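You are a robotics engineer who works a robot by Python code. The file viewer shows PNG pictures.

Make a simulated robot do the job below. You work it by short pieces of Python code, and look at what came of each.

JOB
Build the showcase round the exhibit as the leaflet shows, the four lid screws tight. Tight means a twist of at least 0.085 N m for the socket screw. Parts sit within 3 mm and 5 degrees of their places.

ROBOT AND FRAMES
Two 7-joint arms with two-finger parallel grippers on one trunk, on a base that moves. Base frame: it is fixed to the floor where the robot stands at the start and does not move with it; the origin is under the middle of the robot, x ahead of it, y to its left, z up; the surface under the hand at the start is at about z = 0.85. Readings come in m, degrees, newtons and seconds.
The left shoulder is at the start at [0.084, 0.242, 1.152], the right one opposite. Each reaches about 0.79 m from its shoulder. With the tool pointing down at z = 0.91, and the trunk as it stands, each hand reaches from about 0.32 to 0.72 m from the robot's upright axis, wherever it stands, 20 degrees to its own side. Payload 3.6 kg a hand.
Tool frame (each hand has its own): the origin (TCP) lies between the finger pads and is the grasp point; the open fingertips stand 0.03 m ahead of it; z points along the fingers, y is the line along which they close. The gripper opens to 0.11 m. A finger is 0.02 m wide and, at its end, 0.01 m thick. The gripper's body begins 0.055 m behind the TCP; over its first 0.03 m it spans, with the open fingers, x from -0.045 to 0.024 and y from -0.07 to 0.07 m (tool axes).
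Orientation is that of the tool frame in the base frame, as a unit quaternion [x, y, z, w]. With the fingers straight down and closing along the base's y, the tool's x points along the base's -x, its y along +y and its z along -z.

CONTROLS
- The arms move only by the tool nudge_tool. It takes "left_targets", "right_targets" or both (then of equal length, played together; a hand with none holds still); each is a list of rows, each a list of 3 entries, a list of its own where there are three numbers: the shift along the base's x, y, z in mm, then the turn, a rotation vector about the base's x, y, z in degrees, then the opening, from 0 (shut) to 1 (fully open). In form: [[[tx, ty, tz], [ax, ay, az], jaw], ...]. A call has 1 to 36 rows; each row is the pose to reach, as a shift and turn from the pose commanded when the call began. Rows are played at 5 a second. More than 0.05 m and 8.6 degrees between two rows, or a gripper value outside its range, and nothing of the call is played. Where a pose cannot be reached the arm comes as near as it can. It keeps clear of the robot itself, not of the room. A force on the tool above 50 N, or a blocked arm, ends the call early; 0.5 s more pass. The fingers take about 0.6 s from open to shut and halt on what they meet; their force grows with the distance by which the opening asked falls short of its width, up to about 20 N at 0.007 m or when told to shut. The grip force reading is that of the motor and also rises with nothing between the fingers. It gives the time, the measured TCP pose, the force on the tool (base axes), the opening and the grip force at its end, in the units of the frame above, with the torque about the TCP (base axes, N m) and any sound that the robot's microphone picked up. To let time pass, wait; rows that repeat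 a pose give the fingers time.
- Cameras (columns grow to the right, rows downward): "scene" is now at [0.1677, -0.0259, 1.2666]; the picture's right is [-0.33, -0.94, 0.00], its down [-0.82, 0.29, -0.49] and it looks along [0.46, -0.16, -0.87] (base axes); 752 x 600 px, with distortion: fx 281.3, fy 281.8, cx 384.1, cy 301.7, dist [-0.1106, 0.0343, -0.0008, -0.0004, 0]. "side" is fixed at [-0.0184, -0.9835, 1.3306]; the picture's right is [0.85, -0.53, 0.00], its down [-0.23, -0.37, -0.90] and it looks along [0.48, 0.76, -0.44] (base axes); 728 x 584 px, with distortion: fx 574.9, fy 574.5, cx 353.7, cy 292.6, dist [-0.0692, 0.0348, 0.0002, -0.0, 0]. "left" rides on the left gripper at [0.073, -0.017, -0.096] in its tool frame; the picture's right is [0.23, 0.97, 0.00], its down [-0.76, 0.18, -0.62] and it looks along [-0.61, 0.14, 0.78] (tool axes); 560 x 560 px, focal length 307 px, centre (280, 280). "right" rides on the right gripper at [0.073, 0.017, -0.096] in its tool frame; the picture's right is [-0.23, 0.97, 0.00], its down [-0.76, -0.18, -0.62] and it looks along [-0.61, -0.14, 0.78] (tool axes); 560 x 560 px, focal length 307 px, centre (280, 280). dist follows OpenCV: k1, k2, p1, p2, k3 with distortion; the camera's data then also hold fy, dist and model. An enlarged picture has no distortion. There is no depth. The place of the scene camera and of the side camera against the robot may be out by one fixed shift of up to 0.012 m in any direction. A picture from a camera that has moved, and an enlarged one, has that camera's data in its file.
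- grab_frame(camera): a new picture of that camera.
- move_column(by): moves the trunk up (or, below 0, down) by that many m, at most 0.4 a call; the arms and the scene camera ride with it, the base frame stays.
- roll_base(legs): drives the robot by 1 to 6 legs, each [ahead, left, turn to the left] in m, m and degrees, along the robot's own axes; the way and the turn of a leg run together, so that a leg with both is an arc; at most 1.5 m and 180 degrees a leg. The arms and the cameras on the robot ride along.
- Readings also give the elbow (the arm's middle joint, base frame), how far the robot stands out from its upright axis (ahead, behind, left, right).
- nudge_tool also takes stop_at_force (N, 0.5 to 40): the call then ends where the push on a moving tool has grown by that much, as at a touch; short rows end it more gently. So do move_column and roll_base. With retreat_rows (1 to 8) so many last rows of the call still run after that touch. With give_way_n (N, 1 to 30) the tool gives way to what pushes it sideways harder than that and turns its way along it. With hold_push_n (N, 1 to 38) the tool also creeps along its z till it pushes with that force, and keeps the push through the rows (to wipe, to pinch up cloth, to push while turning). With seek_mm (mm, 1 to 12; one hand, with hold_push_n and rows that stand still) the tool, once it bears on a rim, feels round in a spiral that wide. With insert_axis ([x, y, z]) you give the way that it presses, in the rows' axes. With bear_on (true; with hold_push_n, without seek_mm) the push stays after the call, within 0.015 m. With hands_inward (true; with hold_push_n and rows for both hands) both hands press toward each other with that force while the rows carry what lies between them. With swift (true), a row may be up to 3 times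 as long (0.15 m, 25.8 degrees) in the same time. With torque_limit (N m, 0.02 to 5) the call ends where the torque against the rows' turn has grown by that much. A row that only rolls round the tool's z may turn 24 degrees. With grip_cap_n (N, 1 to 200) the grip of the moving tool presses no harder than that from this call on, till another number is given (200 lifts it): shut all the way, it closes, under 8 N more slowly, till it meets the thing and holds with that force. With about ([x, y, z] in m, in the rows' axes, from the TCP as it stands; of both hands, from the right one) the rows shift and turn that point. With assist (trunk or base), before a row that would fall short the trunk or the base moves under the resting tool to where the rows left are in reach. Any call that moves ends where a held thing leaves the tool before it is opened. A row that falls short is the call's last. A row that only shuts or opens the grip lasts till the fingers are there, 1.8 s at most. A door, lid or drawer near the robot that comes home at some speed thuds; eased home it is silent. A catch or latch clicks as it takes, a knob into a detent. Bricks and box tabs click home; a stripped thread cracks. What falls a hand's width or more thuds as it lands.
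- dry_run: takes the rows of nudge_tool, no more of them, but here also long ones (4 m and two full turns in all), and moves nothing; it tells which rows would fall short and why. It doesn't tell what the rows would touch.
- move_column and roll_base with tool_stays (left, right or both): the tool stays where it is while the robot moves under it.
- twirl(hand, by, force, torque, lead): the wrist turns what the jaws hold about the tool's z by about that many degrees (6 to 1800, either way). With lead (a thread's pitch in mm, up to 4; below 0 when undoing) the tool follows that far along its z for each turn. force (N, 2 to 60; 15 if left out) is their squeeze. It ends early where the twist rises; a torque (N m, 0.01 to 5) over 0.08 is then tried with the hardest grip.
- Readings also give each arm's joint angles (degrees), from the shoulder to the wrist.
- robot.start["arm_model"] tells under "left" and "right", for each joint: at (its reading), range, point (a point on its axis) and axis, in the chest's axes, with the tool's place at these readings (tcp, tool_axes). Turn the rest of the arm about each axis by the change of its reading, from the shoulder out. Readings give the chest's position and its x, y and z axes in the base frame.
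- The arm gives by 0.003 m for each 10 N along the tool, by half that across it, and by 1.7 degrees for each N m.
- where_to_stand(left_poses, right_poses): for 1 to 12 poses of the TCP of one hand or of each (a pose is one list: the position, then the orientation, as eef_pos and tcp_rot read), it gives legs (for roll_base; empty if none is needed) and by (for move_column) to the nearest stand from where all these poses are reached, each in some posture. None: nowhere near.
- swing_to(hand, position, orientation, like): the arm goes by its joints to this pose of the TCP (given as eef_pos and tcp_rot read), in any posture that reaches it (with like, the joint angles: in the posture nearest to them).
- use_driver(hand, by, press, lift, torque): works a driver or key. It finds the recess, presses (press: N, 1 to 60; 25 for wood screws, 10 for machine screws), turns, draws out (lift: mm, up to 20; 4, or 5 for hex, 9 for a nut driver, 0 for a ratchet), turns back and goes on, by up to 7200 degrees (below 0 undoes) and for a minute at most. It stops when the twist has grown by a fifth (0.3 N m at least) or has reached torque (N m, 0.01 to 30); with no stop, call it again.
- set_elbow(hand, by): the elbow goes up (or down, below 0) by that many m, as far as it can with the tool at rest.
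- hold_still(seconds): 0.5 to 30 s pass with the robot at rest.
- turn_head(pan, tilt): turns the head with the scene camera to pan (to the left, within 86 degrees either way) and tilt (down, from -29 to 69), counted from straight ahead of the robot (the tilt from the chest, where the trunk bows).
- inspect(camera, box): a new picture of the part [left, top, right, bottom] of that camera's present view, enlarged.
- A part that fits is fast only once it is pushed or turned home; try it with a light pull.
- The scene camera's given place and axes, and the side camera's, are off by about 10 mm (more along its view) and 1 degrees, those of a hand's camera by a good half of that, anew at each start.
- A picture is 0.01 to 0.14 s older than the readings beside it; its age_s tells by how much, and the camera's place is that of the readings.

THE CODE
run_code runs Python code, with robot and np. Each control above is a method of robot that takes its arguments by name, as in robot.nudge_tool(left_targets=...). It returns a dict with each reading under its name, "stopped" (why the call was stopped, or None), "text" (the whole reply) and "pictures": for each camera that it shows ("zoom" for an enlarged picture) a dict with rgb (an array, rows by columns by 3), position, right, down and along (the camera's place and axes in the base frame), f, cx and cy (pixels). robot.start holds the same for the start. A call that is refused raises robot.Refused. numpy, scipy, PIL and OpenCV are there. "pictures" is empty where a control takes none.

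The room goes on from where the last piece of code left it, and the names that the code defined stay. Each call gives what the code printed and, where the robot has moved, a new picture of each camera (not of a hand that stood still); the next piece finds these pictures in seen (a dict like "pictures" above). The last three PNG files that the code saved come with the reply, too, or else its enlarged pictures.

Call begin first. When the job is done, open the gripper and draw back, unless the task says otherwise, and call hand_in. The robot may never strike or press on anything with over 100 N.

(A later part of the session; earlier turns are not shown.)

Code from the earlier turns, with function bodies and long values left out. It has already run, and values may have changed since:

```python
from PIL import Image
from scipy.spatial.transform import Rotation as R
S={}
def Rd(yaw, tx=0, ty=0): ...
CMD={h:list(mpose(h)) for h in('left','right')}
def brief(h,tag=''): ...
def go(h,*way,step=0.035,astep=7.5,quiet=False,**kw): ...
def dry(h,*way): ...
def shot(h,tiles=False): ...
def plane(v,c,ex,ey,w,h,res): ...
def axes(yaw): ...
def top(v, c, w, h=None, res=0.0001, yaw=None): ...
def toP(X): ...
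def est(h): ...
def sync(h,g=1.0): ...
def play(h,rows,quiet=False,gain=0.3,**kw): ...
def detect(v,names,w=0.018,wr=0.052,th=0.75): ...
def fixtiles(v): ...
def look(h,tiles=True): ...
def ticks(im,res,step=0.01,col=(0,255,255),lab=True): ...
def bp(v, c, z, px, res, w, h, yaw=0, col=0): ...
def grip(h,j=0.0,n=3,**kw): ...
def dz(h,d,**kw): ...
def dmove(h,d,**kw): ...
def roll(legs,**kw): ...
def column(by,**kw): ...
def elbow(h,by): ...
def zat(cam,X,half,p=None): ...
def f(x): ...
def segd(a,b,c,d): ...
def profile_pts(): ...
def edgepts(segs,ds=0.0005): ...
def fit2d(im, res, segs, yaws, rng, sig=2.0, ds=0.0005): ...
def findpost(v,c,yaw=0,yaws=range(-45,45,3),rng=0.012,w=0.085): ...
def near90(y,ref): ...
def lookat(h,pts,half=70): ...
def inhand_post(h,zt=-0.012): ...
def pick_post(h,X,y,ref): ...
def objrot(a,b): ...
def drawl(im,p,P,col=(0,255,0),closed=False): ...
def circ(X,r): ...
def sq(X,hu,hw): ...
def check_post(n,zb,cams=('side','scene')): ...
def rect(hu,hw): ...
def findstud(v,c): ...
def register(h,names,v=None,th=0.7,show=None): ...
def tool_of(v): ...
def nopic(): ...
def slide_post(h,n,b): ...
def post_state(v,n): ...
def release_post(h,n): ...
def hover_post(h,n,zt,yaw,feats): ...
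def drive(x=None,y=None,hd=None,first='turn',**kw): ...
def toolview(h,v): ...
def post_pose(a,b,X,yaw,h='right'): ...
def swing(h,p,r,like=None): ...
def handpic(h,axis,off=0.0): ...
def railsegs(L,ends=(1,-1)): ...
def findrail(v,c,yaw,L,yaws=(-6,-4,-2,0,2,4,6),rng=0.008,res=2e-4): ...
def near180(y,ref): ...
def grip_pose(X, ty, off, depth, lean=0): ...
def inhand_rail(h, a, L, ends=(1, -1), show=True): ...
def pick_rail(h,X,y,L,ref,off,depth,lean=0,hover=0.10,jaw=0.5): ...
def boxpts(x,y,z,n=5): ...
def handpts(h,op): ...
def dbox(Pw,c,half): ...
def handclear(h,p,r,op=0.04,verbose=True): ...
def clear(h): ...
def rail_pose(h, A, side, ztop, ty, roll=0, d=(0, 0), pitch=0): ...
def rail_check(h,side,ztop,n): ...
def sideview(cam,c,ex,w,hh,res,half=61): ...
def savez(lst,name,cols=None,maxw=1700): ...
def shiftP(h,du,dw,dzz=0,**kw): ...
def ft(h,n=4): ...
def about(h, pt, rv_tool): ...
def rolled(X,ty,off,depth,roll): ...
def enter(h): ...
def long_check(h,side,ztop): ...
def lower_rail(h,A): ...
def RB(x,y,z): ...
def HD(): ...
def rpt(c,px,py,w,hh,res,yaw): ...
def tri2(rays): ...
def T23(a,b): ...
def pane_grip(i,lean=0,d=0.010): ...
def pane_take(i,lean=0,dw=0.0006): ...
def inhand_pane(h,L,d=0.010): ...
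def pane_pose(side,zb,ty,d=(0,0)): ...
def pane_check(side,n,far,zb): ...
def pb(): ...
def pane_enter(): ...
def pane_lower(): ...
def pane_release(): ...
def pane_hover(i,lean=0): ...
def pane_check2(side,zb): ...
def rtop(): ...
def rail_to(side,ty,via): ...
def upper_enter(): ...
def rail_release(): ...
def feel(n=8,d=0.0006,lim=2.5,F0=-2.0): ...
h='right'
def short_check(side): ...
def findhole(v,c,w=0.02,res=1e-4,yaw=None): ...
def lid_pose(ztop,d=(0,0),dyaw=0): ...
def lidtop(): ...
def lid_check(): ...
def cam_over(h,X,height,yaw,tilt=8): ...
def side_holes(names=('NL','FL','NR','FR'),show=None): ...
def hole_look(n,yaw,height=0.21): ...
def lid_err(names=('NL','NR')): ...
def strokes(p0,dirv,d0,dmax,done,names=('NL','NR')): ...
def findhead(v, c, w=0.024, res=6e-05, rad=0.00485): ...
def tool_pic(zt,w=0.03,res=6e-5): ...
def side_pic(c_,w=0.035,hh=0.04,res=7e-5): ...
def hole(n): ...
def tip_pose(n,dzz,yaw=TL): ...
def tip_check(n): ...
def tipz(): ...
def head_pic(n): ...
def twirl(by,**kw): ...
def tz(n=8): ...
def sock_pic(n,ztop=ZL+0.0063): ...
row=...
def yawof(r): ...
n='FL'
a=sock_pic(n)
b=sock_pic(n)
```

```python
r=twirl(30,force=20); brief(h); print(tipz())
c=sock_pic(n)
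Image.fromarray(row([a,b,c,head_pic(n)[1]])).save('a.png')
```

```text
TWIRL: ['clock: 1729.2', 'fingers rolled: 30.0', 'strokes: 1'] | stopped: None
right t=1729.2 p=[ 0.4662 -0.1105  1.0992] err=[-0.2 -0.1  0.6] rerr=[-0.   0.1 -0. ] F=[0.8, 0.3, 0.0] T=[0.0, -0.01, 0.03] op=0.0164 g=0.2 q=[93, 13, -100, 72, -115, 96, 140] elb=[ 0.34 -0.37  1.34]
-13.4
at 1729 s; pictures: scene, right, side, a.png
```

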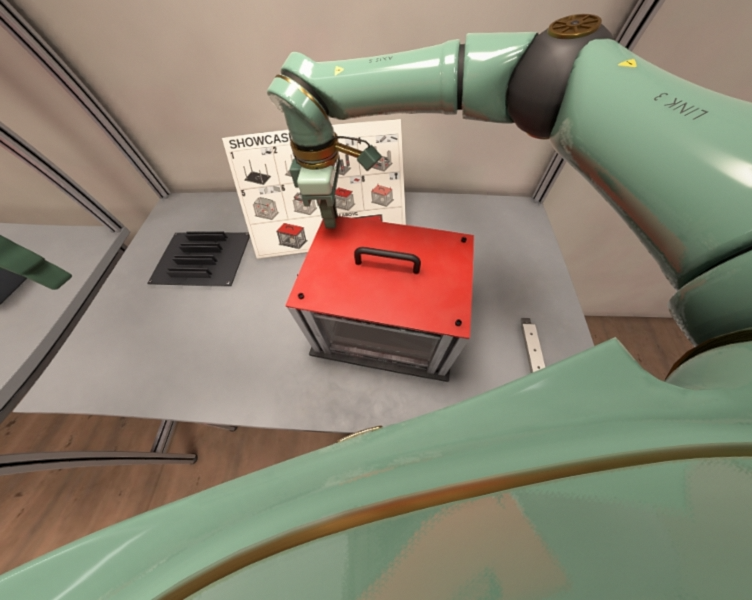

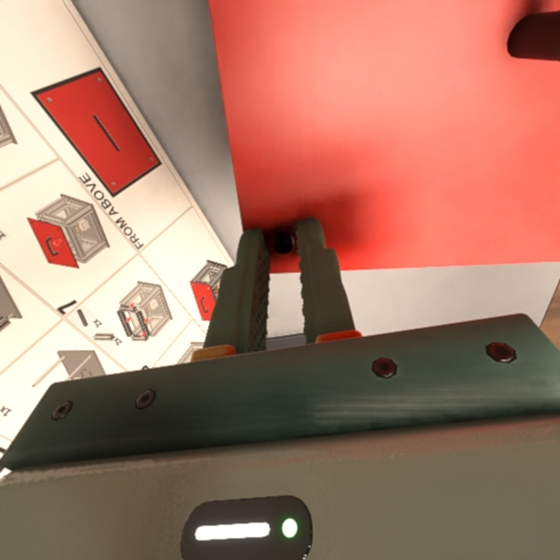

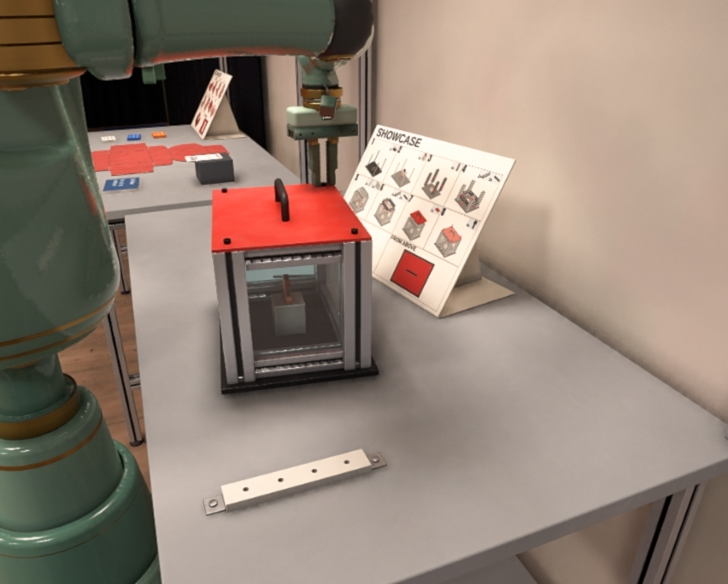

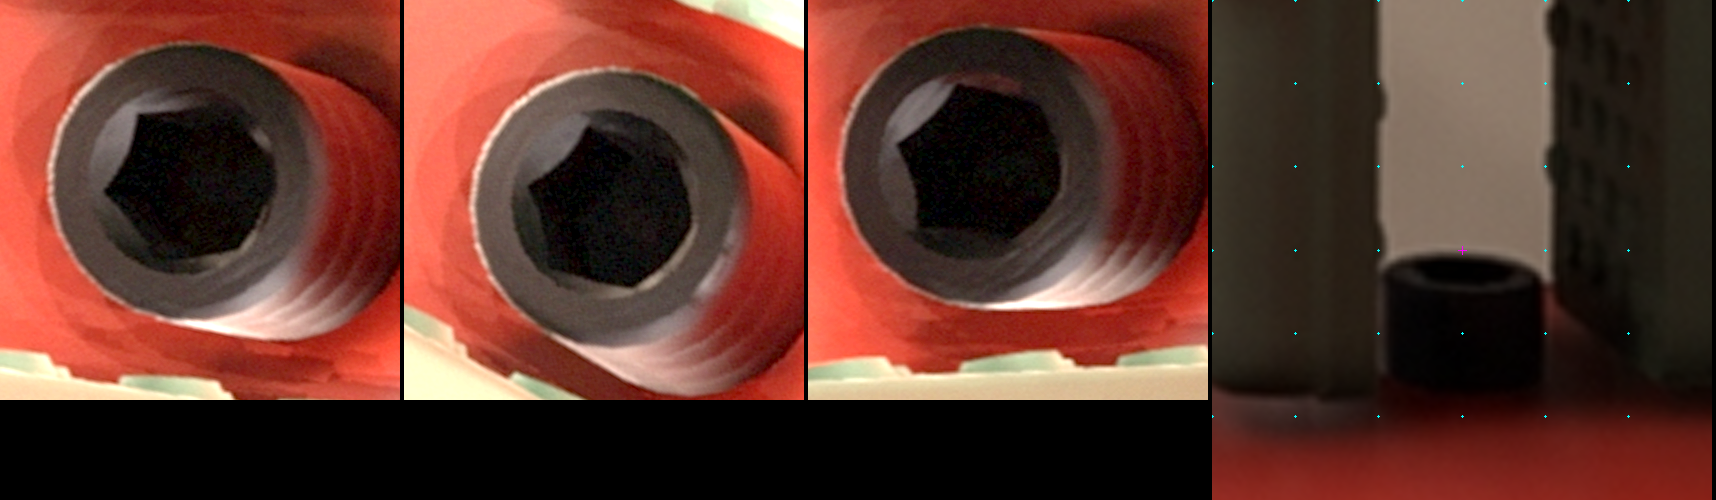

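```python
grip(h,0.2,2)
r=dz(h,0.02,stop_at_force=6,step=0.01)
p0=CMD[h][0]; y0=yawof(CMD[h][1]); y0=y0-360 if y0>-20 else y0; print(y0)
r=go(h,((p0[0],p0[1],1.20),Rd(y0)),((0.42,-0.28,1.22),Rd((y0-170)/2)),((0.36,-0.44,1.22),Rd(-170)))
KEY=np.array([0.45,0.015,0.8525])
print(CMD['left'][0],yawof(CMD['left'][1]))
dry('left',((0.36,0.10,1.20),Rd(-10)),((0.40,0.04,1.02),Rd(-10)),((0.425,0.02,0.881),Rd(-10)))
```

```text
right t=1730.0 p=[ 0.466  -0.1109  1.0992] err=[-0.4 -0.5  0.6] rerr=[-0.   0.1 -0. ] F=[0.1, 0.7, -0.1] T=[-0.06, -0.01, 0.02] op=0.0222 g=0.0 q=[93, 13, -100, 72, -115, 96, 140] elb=[ 0.34 -0.37  1.34]
right t=1731.2 p=[ 0.4658 -0.1107  1.1188] err=[-0.6 -0.3  0.2] rerr=[ 0.1  0.1 -0. ] F=[-0.1, 1.0, 0.4] T=[0.03, 0.02, 0.0] op=0.0222 g=0.0 q=[95, 13, -100, 73, -115, 98, 139] elb=[ 0.34 -0.37  1.35]
-279.80919089896054
right t=1735.5 p=[ 0.3587 -0.4396  1.2181] err=[-1.3  0.4 -1.9] rerr=[0.4 0.2 0.2] F=[-0.2, -0.1, -0.9] T=[-0.03, -0.01, 0.04] op=0.0222 g=0.2 q=[128, 76, -116, 121, -116, 114, 6] elb=[ 0.17 -0.65  1.38]
[0.2765 0.1942 1.2601] -28.132852191332578
every row is in reach
at 1735 s; pictures: scene, right, side
```

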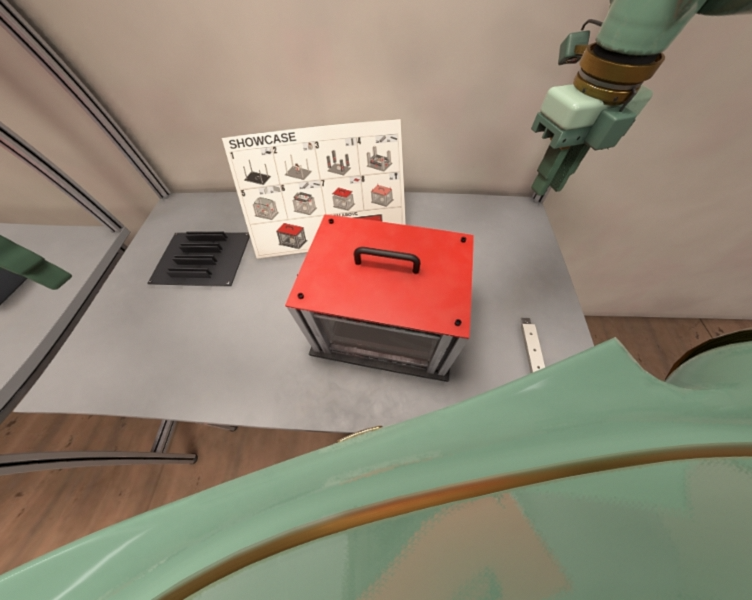

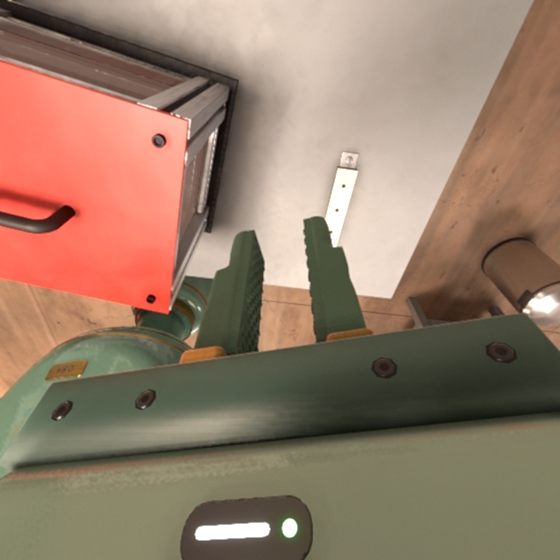

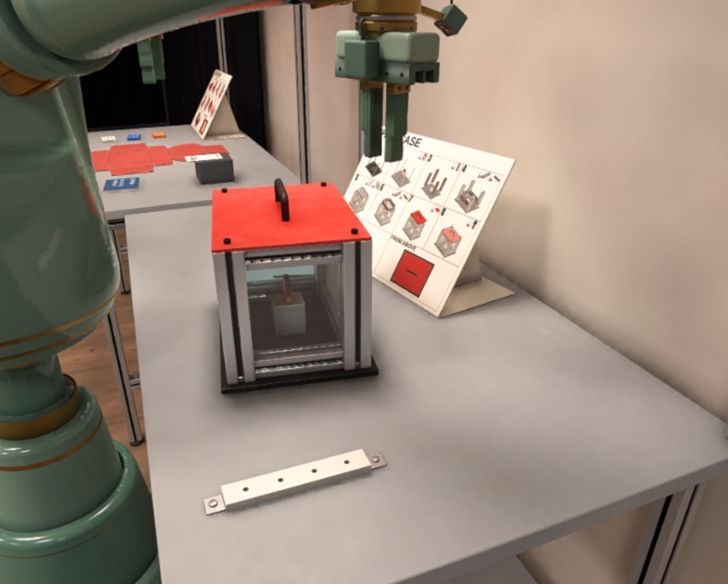

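```python
h='left'
r=go(h,((0.36,0.12,1.20),Rd(-10),0.6),((0.45,0.06,1.12),Rd(-10)))
dz(h,0,quiet=True)
v=lookat(h,[KEY],60)
im=ticks(top(v,KEY,0.2,res=2.5e-4,yaw=0)[0],2.5e-4,0.01)
Image.fromarray(im).save('a.png')
```

```text
left t=1737.5 p=[0.4478 0.0578 1.1198] err=[-2.2 -2.2 -0.2] rerr=[ 0.   0.2 -0.2] F=[-0.1, -0.6, -0.3] T=[-0.02, 0.0, -0.01] op=0.0658 g=0.0 q=[93, 21, -96, 75, 124, -102, 65] elb=[0.22 0.24 1.34]
at 1738 s; pictures: scene, left, side, a.png
```

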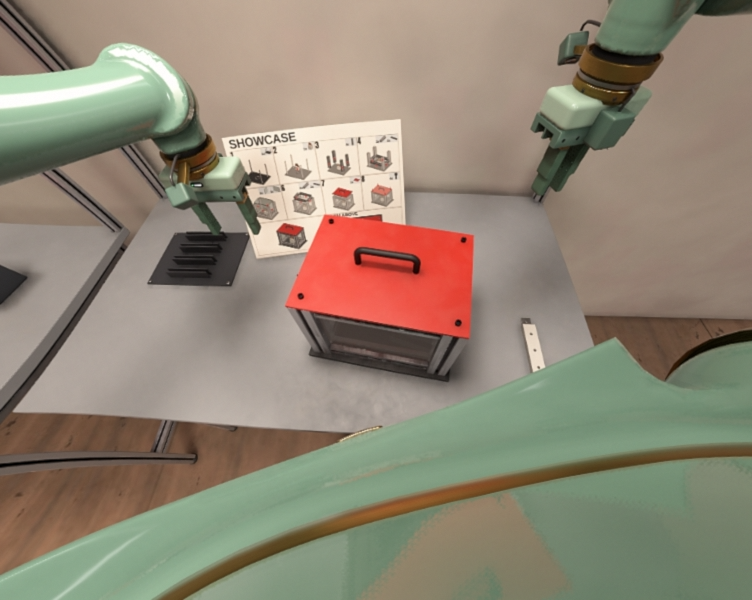

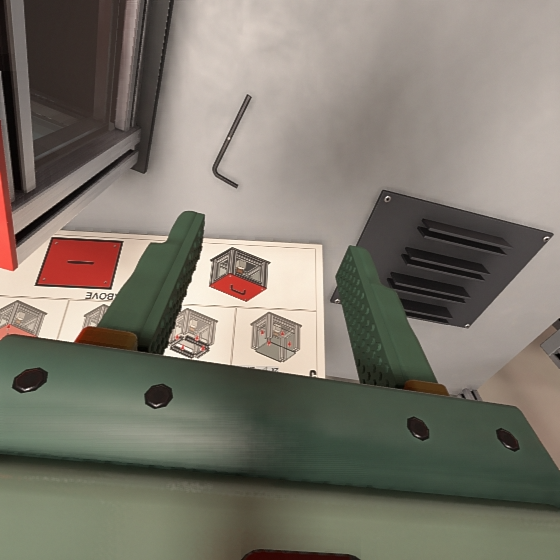

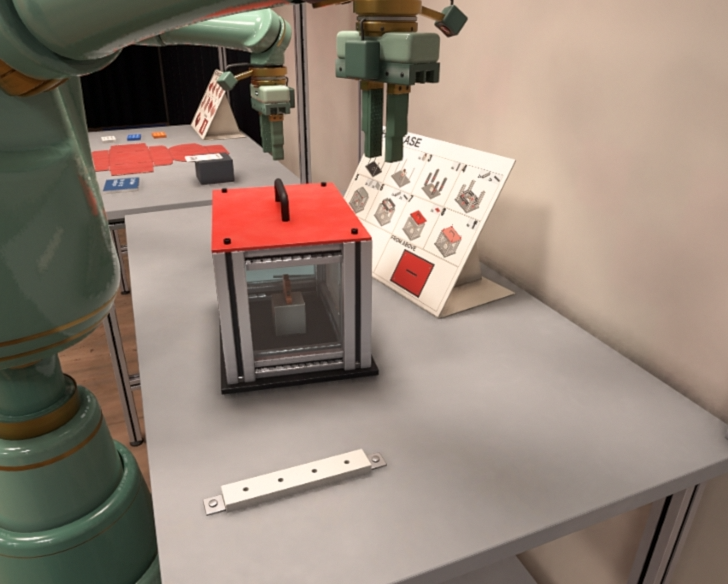

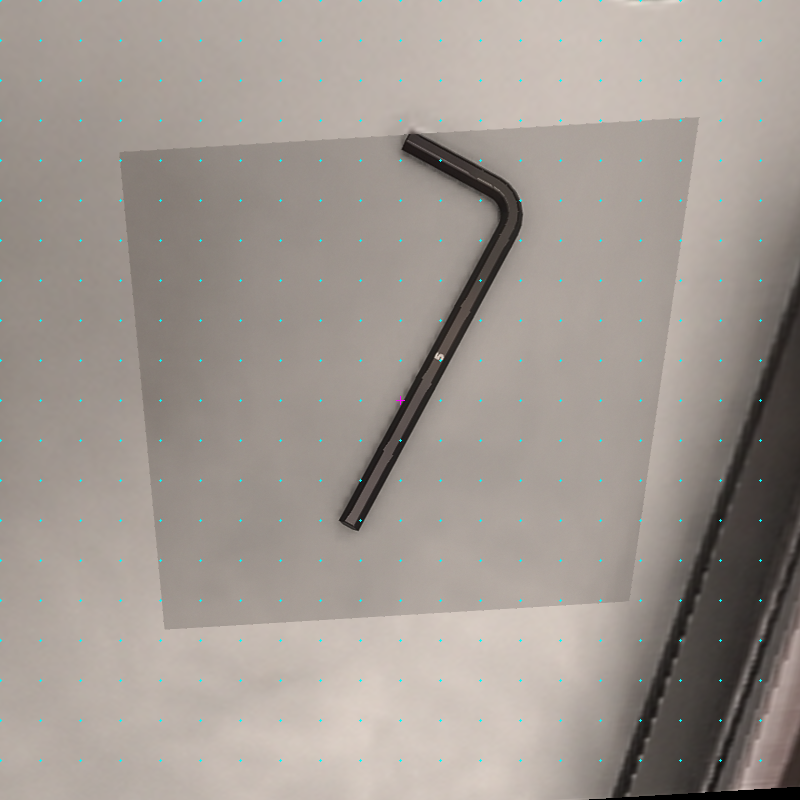

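```python
KT=np.array([0.4188,0.0278,0.8525]); KYAW=-27.7
KU,KW=axes(KYAW)
KG=KT+KU*0.026
r=go(h,((KG[0]+0.005,KG[1]+0.02,1.06),Rd(KYAW),0.2))
r=go(h,((KG[0],KG[1],0.96),Rd(KYAW)),stop_at_force=5)
dz(h,0,quiet=True)
v=lookat(h,[KT+KU*0.02,KT+KU*0.07],70)
KC=KT+KU*0.05+KW*0.01
im=ticks(top(v,KC,0.08,0.12,res=1.5e-4,yaw=KYAW)[0],1.5e-4,0.01)
Image.fromarray(im).save('a.png')
z=zat('scene',CMD[h][0]+[0,0,0.15],120); Image.fromarray(z['rgb']).save('b.png')
```

```text
left t=1738.9 p=[0.4463 0.0365 1.059 ] err=[-0.5  0.8 -1. ] rerr=[ 0.1 -0.1 -0.1] F=[0.6, 0.2, 0.1] T=[-0.01, -0.01, 0.02] op=0.0215 g=0.0 q=[85, 18, -94, 73, 114, -98, 47] elb=[0.23 0.22 1.3 ]
left t=1743.4 p=[0.4425 0.0143 0.9597] err=[ 0.7 -1.4 -0.3] rerr=[-0.1 -0.2 -0.1] F=[0.7, 0.2, -0.4] T=[-0.01, 0.01, -0.03] op=0.0215 g=0.0 q=[74, 12, -96, 63, 103, -88, 41] elb=[0.22 0.18 1.24]
at 1744 s; pictures: scene, left, side, a.png, b.png
```

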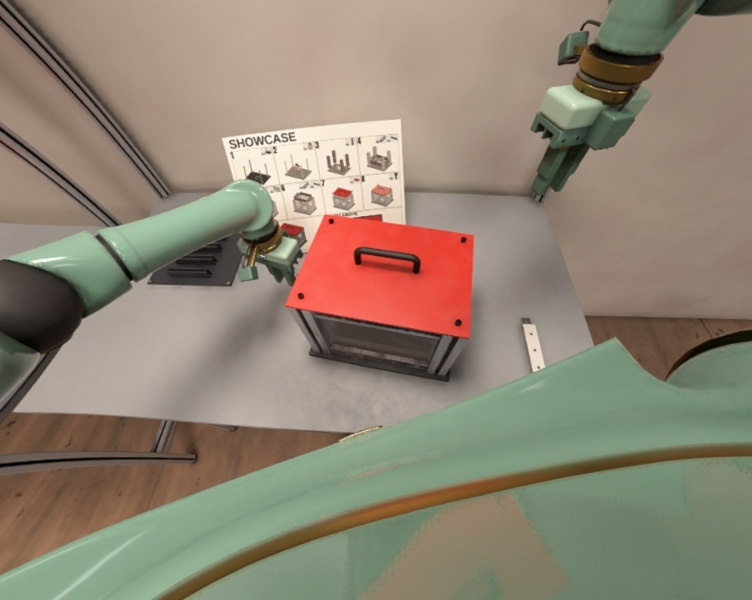

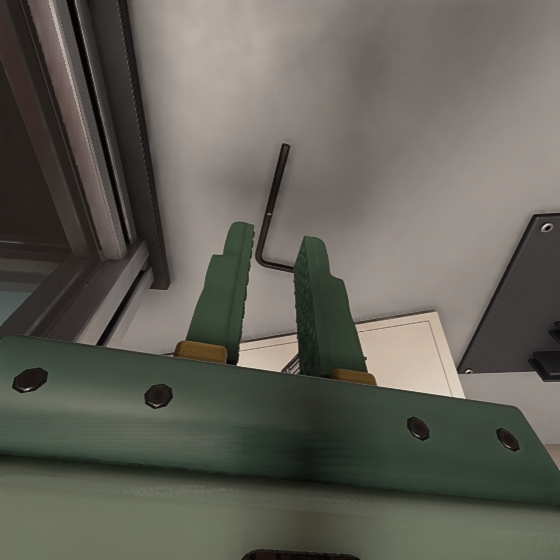

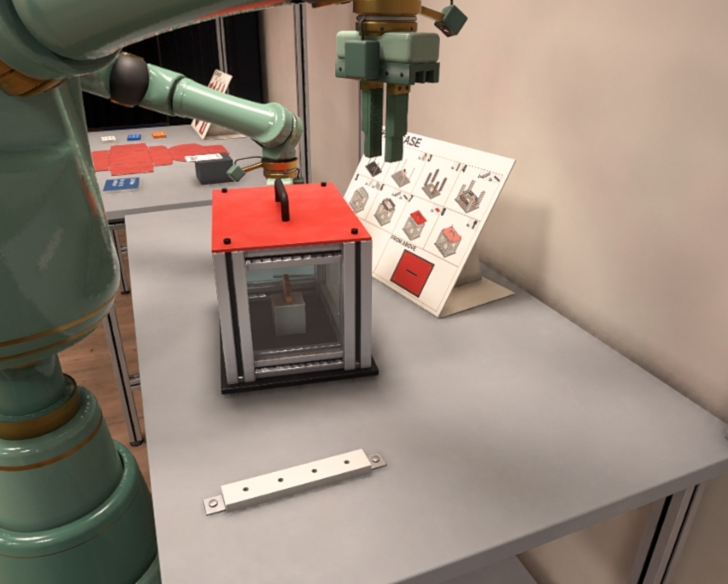

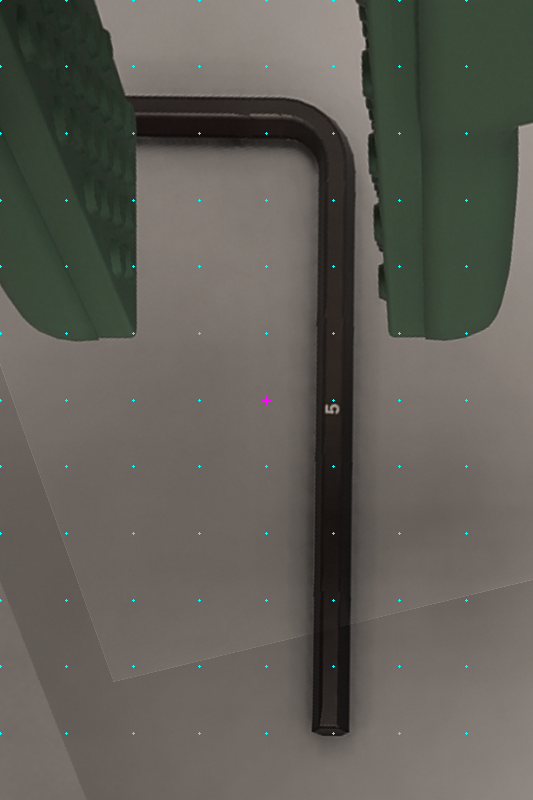

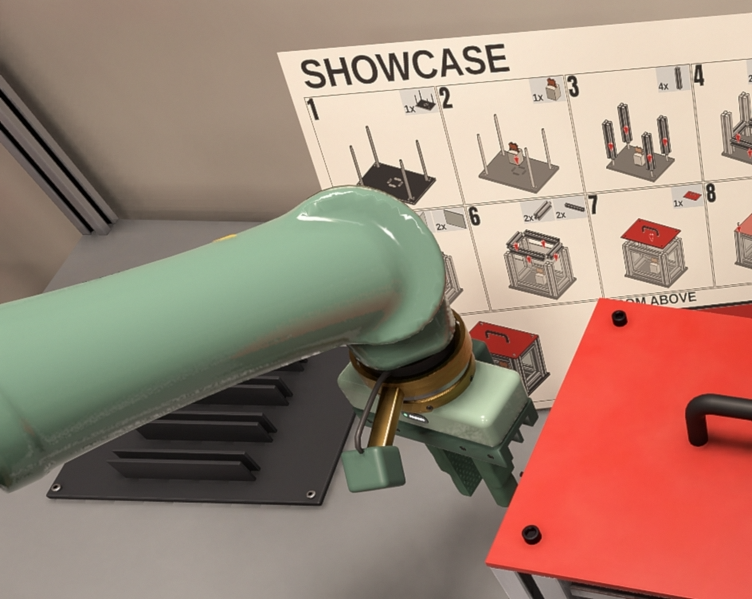

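```python
KT=KT+KU*0.0003+KW*0.0003; KYAW=-28.3; KU,KW=axes(KYAW); KG=KT+KU*0.026
r=go(h,((KG[0],KG[1],0.892),Rd(KYAW),0.2),stop_at_force=4)
p,rr=est(h); print(p-KG)
def tpic(h,c,w,hh,res,half=70,ex=(0,1,0),ey=(-1,0,0),tick=0.005):
    v=shot(h); t=toolview(h,v); t['tiles']=[zat(h,np.array(c,float),half,t)]
    return ticks(plane(t,c,ex,ey,w,hh,res)[0],res,tick)
Image.fromarray(tpic(h,[0,0,p[2]-0.8525],0.04,0.07,1e-4,80)).save('a.png')
z=zat('scene',CMD[h][0]+[0,0,0.15],120); Image.fromarray(z['rgb']).save('b.png')
```

```text
left t=1747.0 p=[0.4423 0.0154 0.8921] err=[ 0.2 -0.2  0.1] rerr=[-0.  -0.1  0.2] F=[0.1, 0.3, -0.1] T=[0.01, -0.02, -0.03] op=0.0215 g=0.1 q=[67, 7, -95, 50, 97, -80, 32] elb=[0.22 0.15 1.2 ]
[-0.0004 -0.0002  0.0398]
at 1747 s; pictures: scene, left, side, a.png, b.png
```

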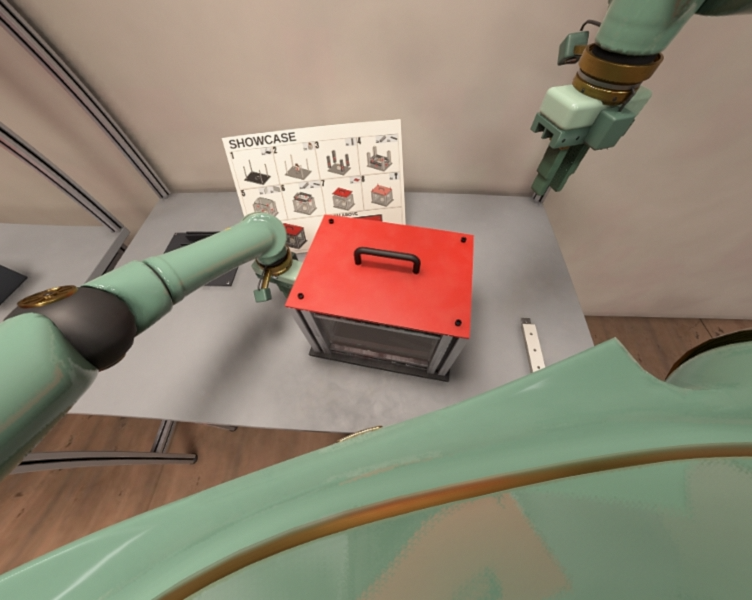

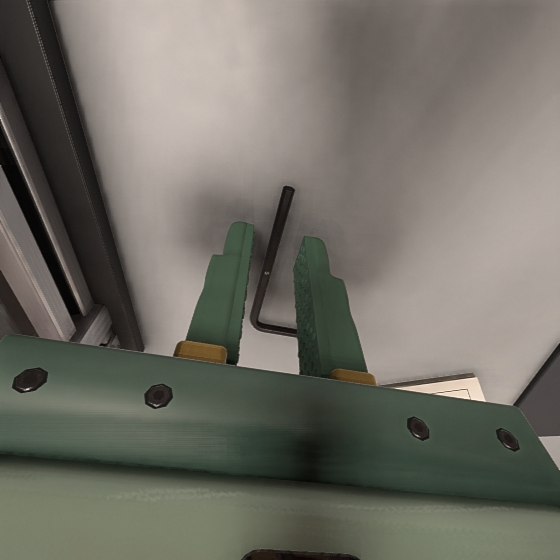

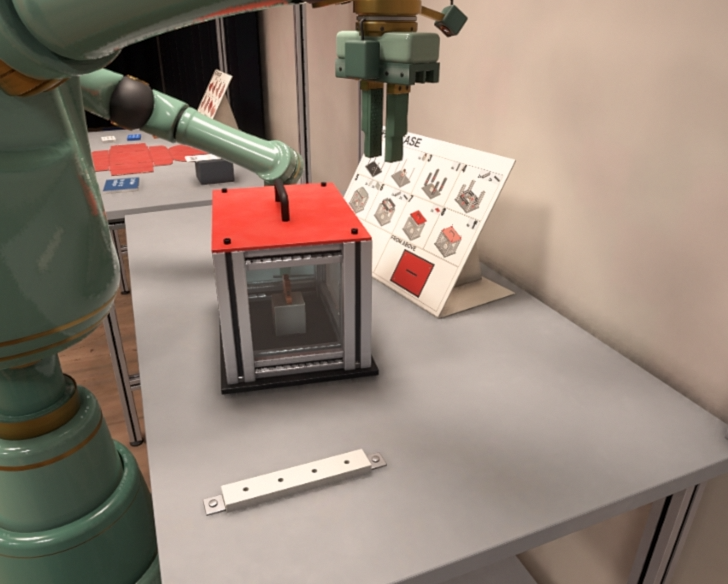

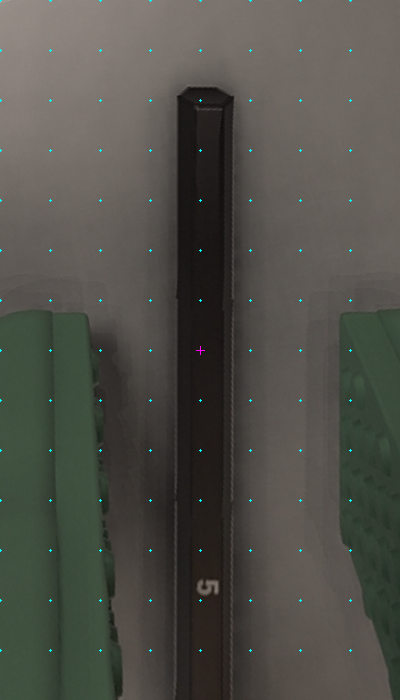

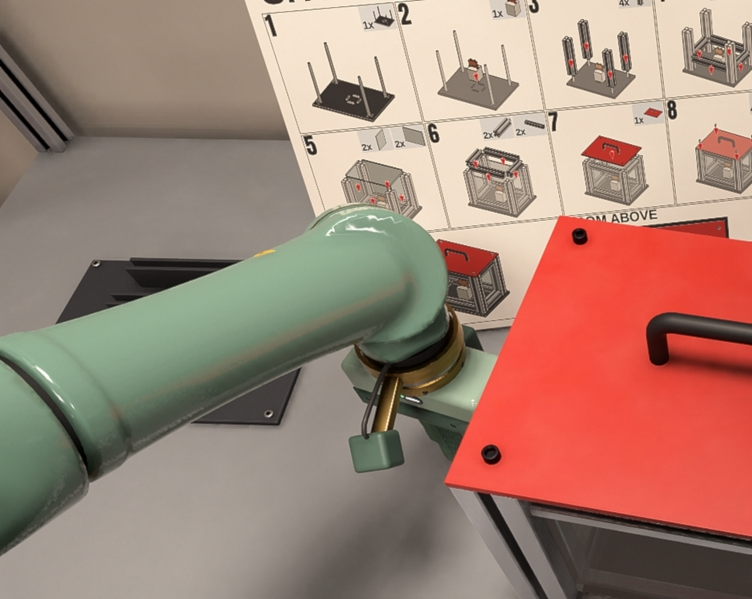

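```python
r=go(h,(CMD[h][0]+KW*0.0004+[0,0,-0.014],),stop_at_force=3,step=0.003,gain=0)
p,rr=est(h); print(p, r['bad'], ft(h,2))
```

```text
>> stopped in row 5 (left hand): the force on the tool changed by as much as was asked; the commanded pose now lies on the row's line, as far along as the tool got
STOP left t=1748.8 p=[0.4431 0.0156 0.8797] err=[  1.1   0.1 -12.4] rerr=[-0.  -0.1  0.2] F=[-0.2, 0.3, 2.4] T=[0.01, 0.05, -0.01] op=0.0215 g=0.1 q=[65, 5, -95, 46, 96, -78, 29] elb=[0.21 0.15 1.19]
[0.4423 0.016  0.8803] True (array([-0.5661, -0.0061,  1.665 ]), array([-0.0276,  0.0326, -0.015 ]))
at 1750 s; pictures: scene, left, side
```

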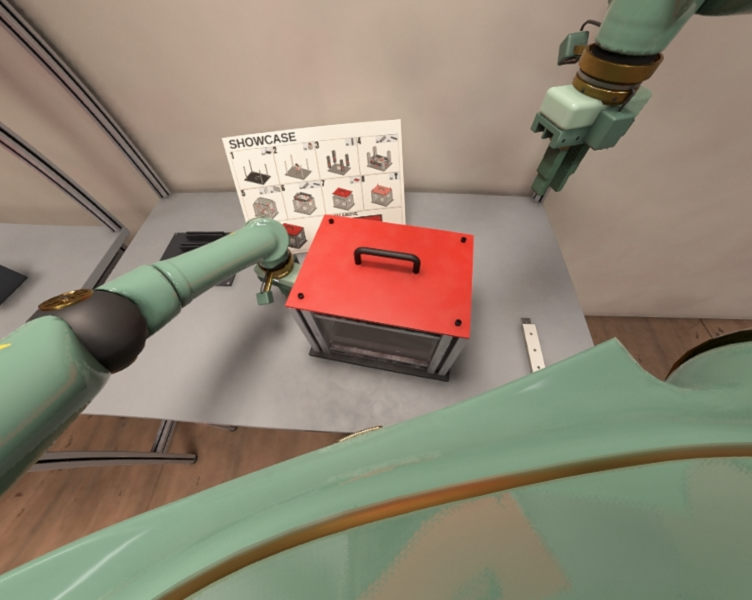

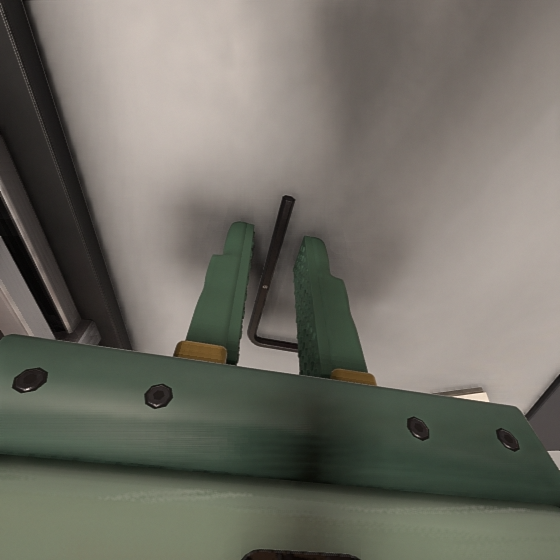

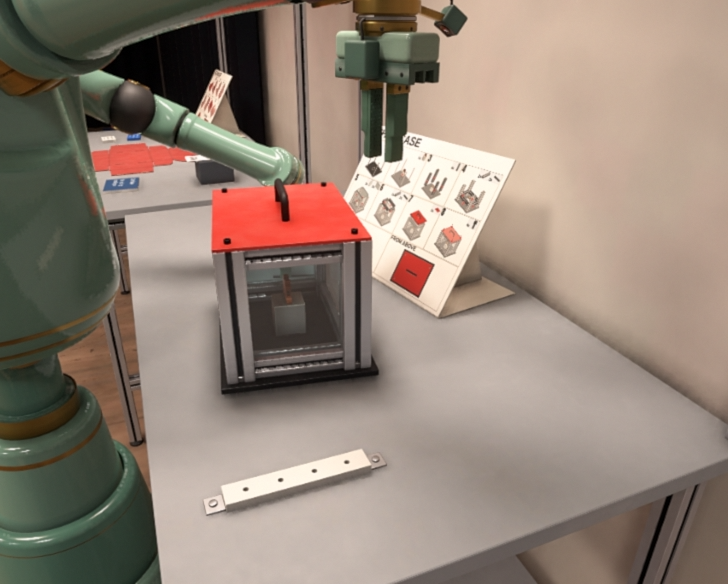

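```python
dz(h,0.0006,gain=0)
grip(h,0.0,4)
KPICK=est(h); print(KPICK[0],ft(h,2))
a=tpic(h,[-0.02,0,0.0278],0.07,0.11,1.5e-4,110)
r=dz(h,0.006,step=0.003,stop_at_force=4,gain=0)
b=tpic(h,[-0.02,0,0.0278],0.07,0.11,1.5e-4,110)
Image.fromarray(row([a,b])).save('a.png')
```

```text
left t=1750.4 p=[0.4423 0.0166 0.8794] err=[-0.   0.6 -1.5] rerr=[-0.   0.   0.1] F=[0.5, 0.5, -1.0] T=[0.02, 0.03, -0.03] op=0.0215 g=0.0 q=[65, 5, -95, 47, 96, -78, 30] elb=[0.21 0.14 1.19]
left t=1751.6 p=[0.4428 0.0163 0.8792] err=[ 0.5  0.3 -1.7] rerr=[-0.   0.   0.1] F=[-1.5, -0.1, 1.0] T=[-0.02, -0.05, -0.02] op=0.0046 g=20.2 q=[65, 5, -95, 46, 96, -78, 30] elb=[0.21 0.14 1.2 ]
[0.4423 0.0162 0.8803] (array([ 0.1258, -0.5444,  0.575 ]), array([-0.0027, -0.0222, -0.015 ]))
left t=1753.4 p=[0.4428 0.0164 0.8872] err=[0.5 0.4 0.3] rerr=[-0.   0.   0.1] F=[-0.1, 0.4, -0.3] T=[0.0, 0.04, 0.01] op=0.0046 g=20.0 q=[66, 6, -95, 49, 97, -80, 31] elb=[0.21 0.15 1.2 ]
at 1753 s; pictures: scene, left, side, a.png
```

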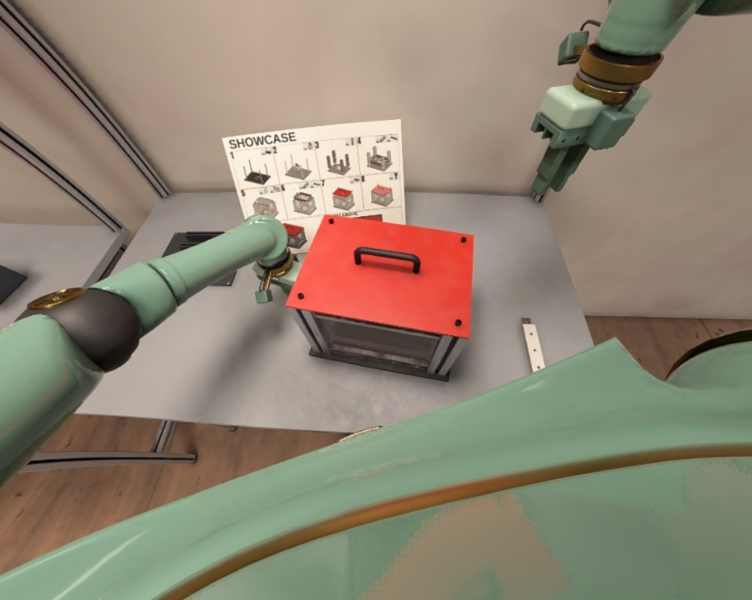

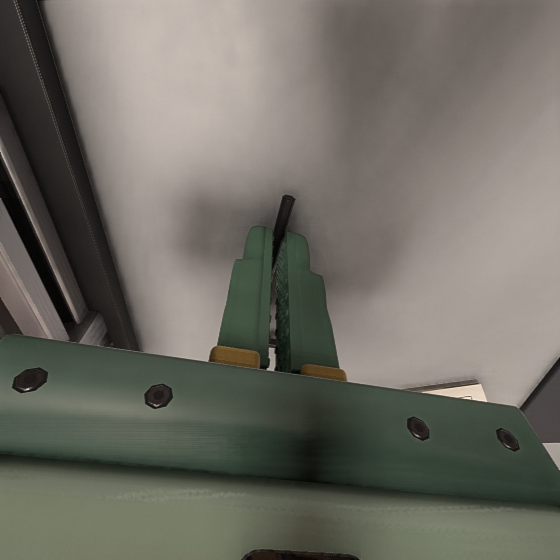

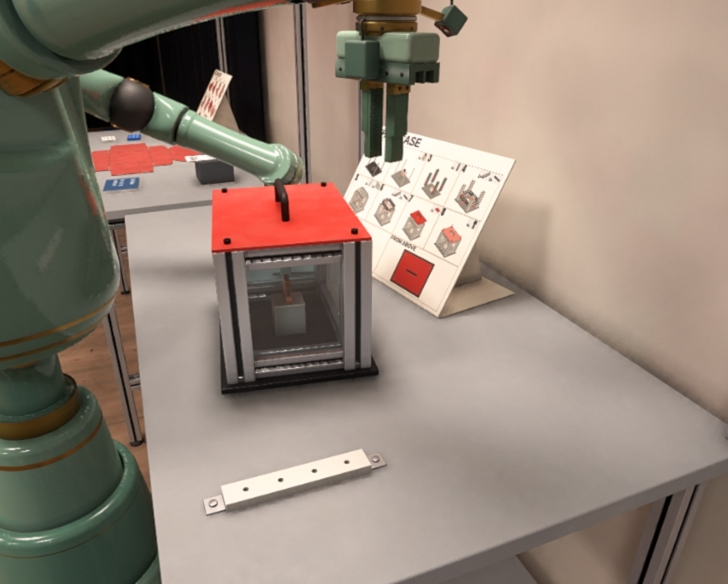

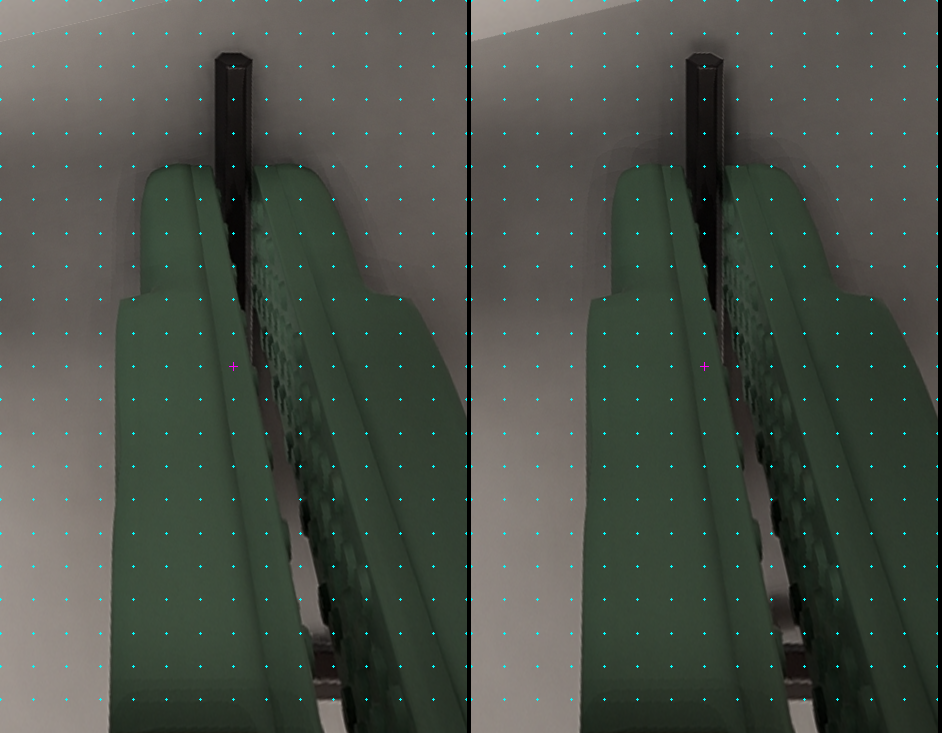

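```python
r=go(h,((KG[0],KG[1]+0.002,0.96),),stop_at_force=5)
r=go(h,((KG[0]-0.01,KG[1]+0.04,1.06),),((KG[0]-0.04,KG[1]+0.06,1.19),))
HD=S['robot x, y, heading'][2]; FW=R.from_euler('z',HD,degrees=True).apply([1,0,0])
RL=R.from_rotvec(FW*np.radians(-45))*Rd(HD-90); PL=np.array(RB(0.42,0.04,1.19))
RLR=R.from_matrix(np.array([[0,1,0],[0,0,1],[1,0,0]]).T)
KLC=np.array([-0.066,0,0.0278]); KRC=np.array([-0.002,0,0.006])
def right_for(pl,rl,back=0.0):
    rr=rl*RLR; return pl+rl.apply(KLC)-rr.apply(KRC+[0,0,back]),rr
print(PL,right_for(PL,RL)[0],(right_for(PL,RL)[1]*(R.from_rotvec(FW*np.radians(45))*Rd(HD-180)).inv()).magnitude())
dry('left',(PL,RL)); dry('right',right_for(PL,RL,0.10),right_for(PL,RL,0.0))
```

```text
left t=1757.0 p=[0.4406 0.0182 0.9589] err=[-1.5  0.6 -1.1] rerr=[-0.   0.   0.1] F=[0.6, 0.7, -0.5] T=[0.01, 0.06, 0.0] op=0.0046 g=20.5 q=[73, 12, -94, 64, 102, -89, 41] elb=[0.22 0.19 1.23]
left t=1759.1 p=[0.4003 0.074  1.1899] err=[-1.8 -1.6 -0.1] rerr=[-0.1  0.1 -0. ] F=[0.5, 0.0, -0.2] T=[-0.03, -0.03, 0.0] op=0.0046 g=19.7 q=[99, 30, -92, 91, 132, -112, 58] elb=[0.19 0.28 1.37]
[ 0.35   -0.0345  1.19  ] [ 0.3644 -0.1036  1.2213] 3.5151165413765958e-16
every row is in reach
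every row is in reach
at 1759 s; pictures: scene, left, side
```

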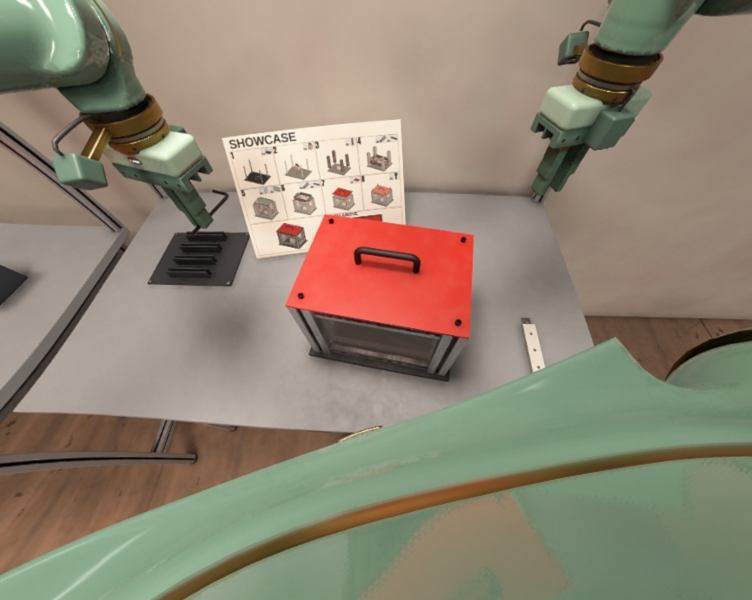

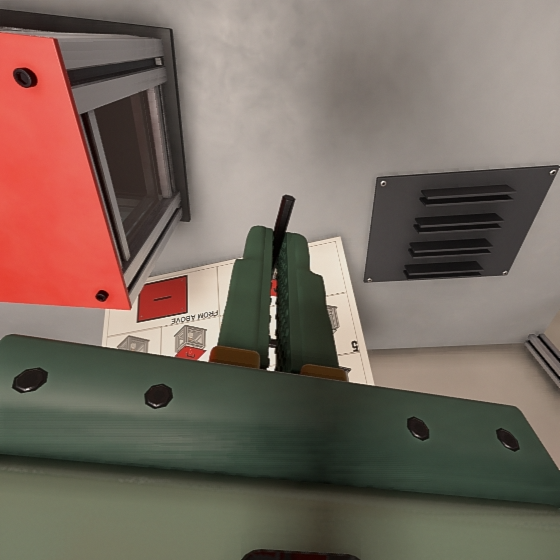

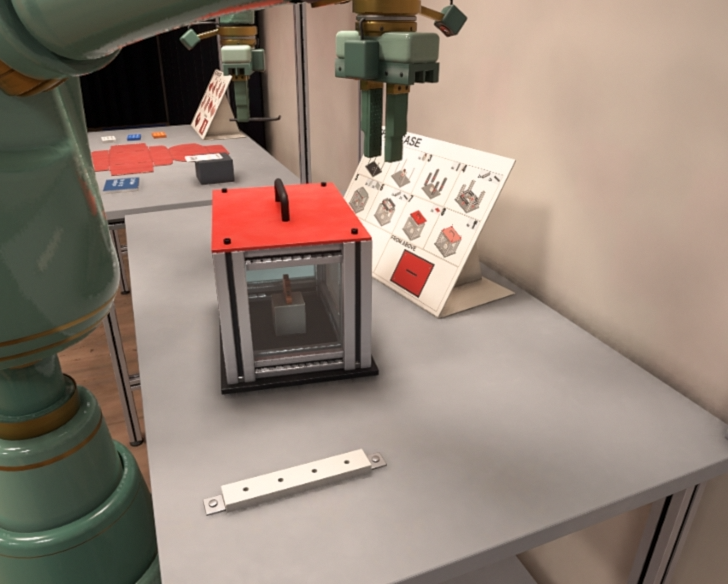

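```python
PL=np.array(RB(0.42,-0.03,1.18))
r=go('left',(PL+[0,0.04,0.01],RL),(PL,RL)); go('left',(PL,RL),quiet=True)
h='right'
pl,rl=est('left')
r=go(h,right_for(pl,rl,0.13)+(0.25,)); r=go(h,right_for(pl,rl,0.06)); go(h,right_for(pl,rl,0.06),quiet=True)
def key_in_right():
    pl,rl=est('left'); pr,rr=est('right'); c=rr.inv().apply(pl+rl.apply(KLC)-pr); t=rr.inv().apply(pl+rl.apply(KLC+[0.092,0,0])-pr); s=rr.inv().apply(pl+rl.apply(KLC+[0,0.032,0])-pr)
    return c,t,s
print([x.round(4) for x in key_in_right()])
Image.fromarray(zat('scene',pl+rl.apply(KLC),62)['rgb']).save('a.png')
Image.fromarray(zat('side',pl+rl.apply(KLC),61)['rgb']).save('b.png')
```

```text
left t=1761.8 p=[ 0.3637 -0.1034  1.1807] err=[ 1.3 -0.   0.7] rerr=[-0.1 -0.1 -0.2] F=[-0.8, 0.4, 0.4] T=[0.03, -0.01, -0.02] op=0.0046 g=20.0 q=[69, 27, -66, 106, 109, -77, 2] elb=[0.18 0.26 1.23]
right t=1764.1 p=[ 0.3918 -0.264   1.3025] err=[-0.7 -0.6  0.6] rerr=[ 0.1  0.4 -0.1] F=[0.2, -0.2, 0.6] T=[-0.01, -0.03, -0.02] op=0.0269 g=0.1 q=[108, 63, -93, 108, -69, 79, 18] elb=[ 0.23 -0.61  1.39]
right t=1765.2 p=[ 0.382  -0.214   1.2511] err=[-2.   0.7 -1.2] rerr=[-0.   0.2  0.1] F=[-0.4, -0.5, -0.5] T=[-0.04, -0.02, 0.0] op=0.0269 g=0.0 q=[102, 58, -95, 112, -72, 66, 27] elb=[ 0.26 -0.59  1.38]
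[array([-0.002 ,  0.0008,  0.0655]), array([-0.002 ,  0.0008,  0.1575]), array([0.03  , 0.0008, 0.0655])]
at 1766 s; pictures: scene, right, left, side, a.png, b.png
```

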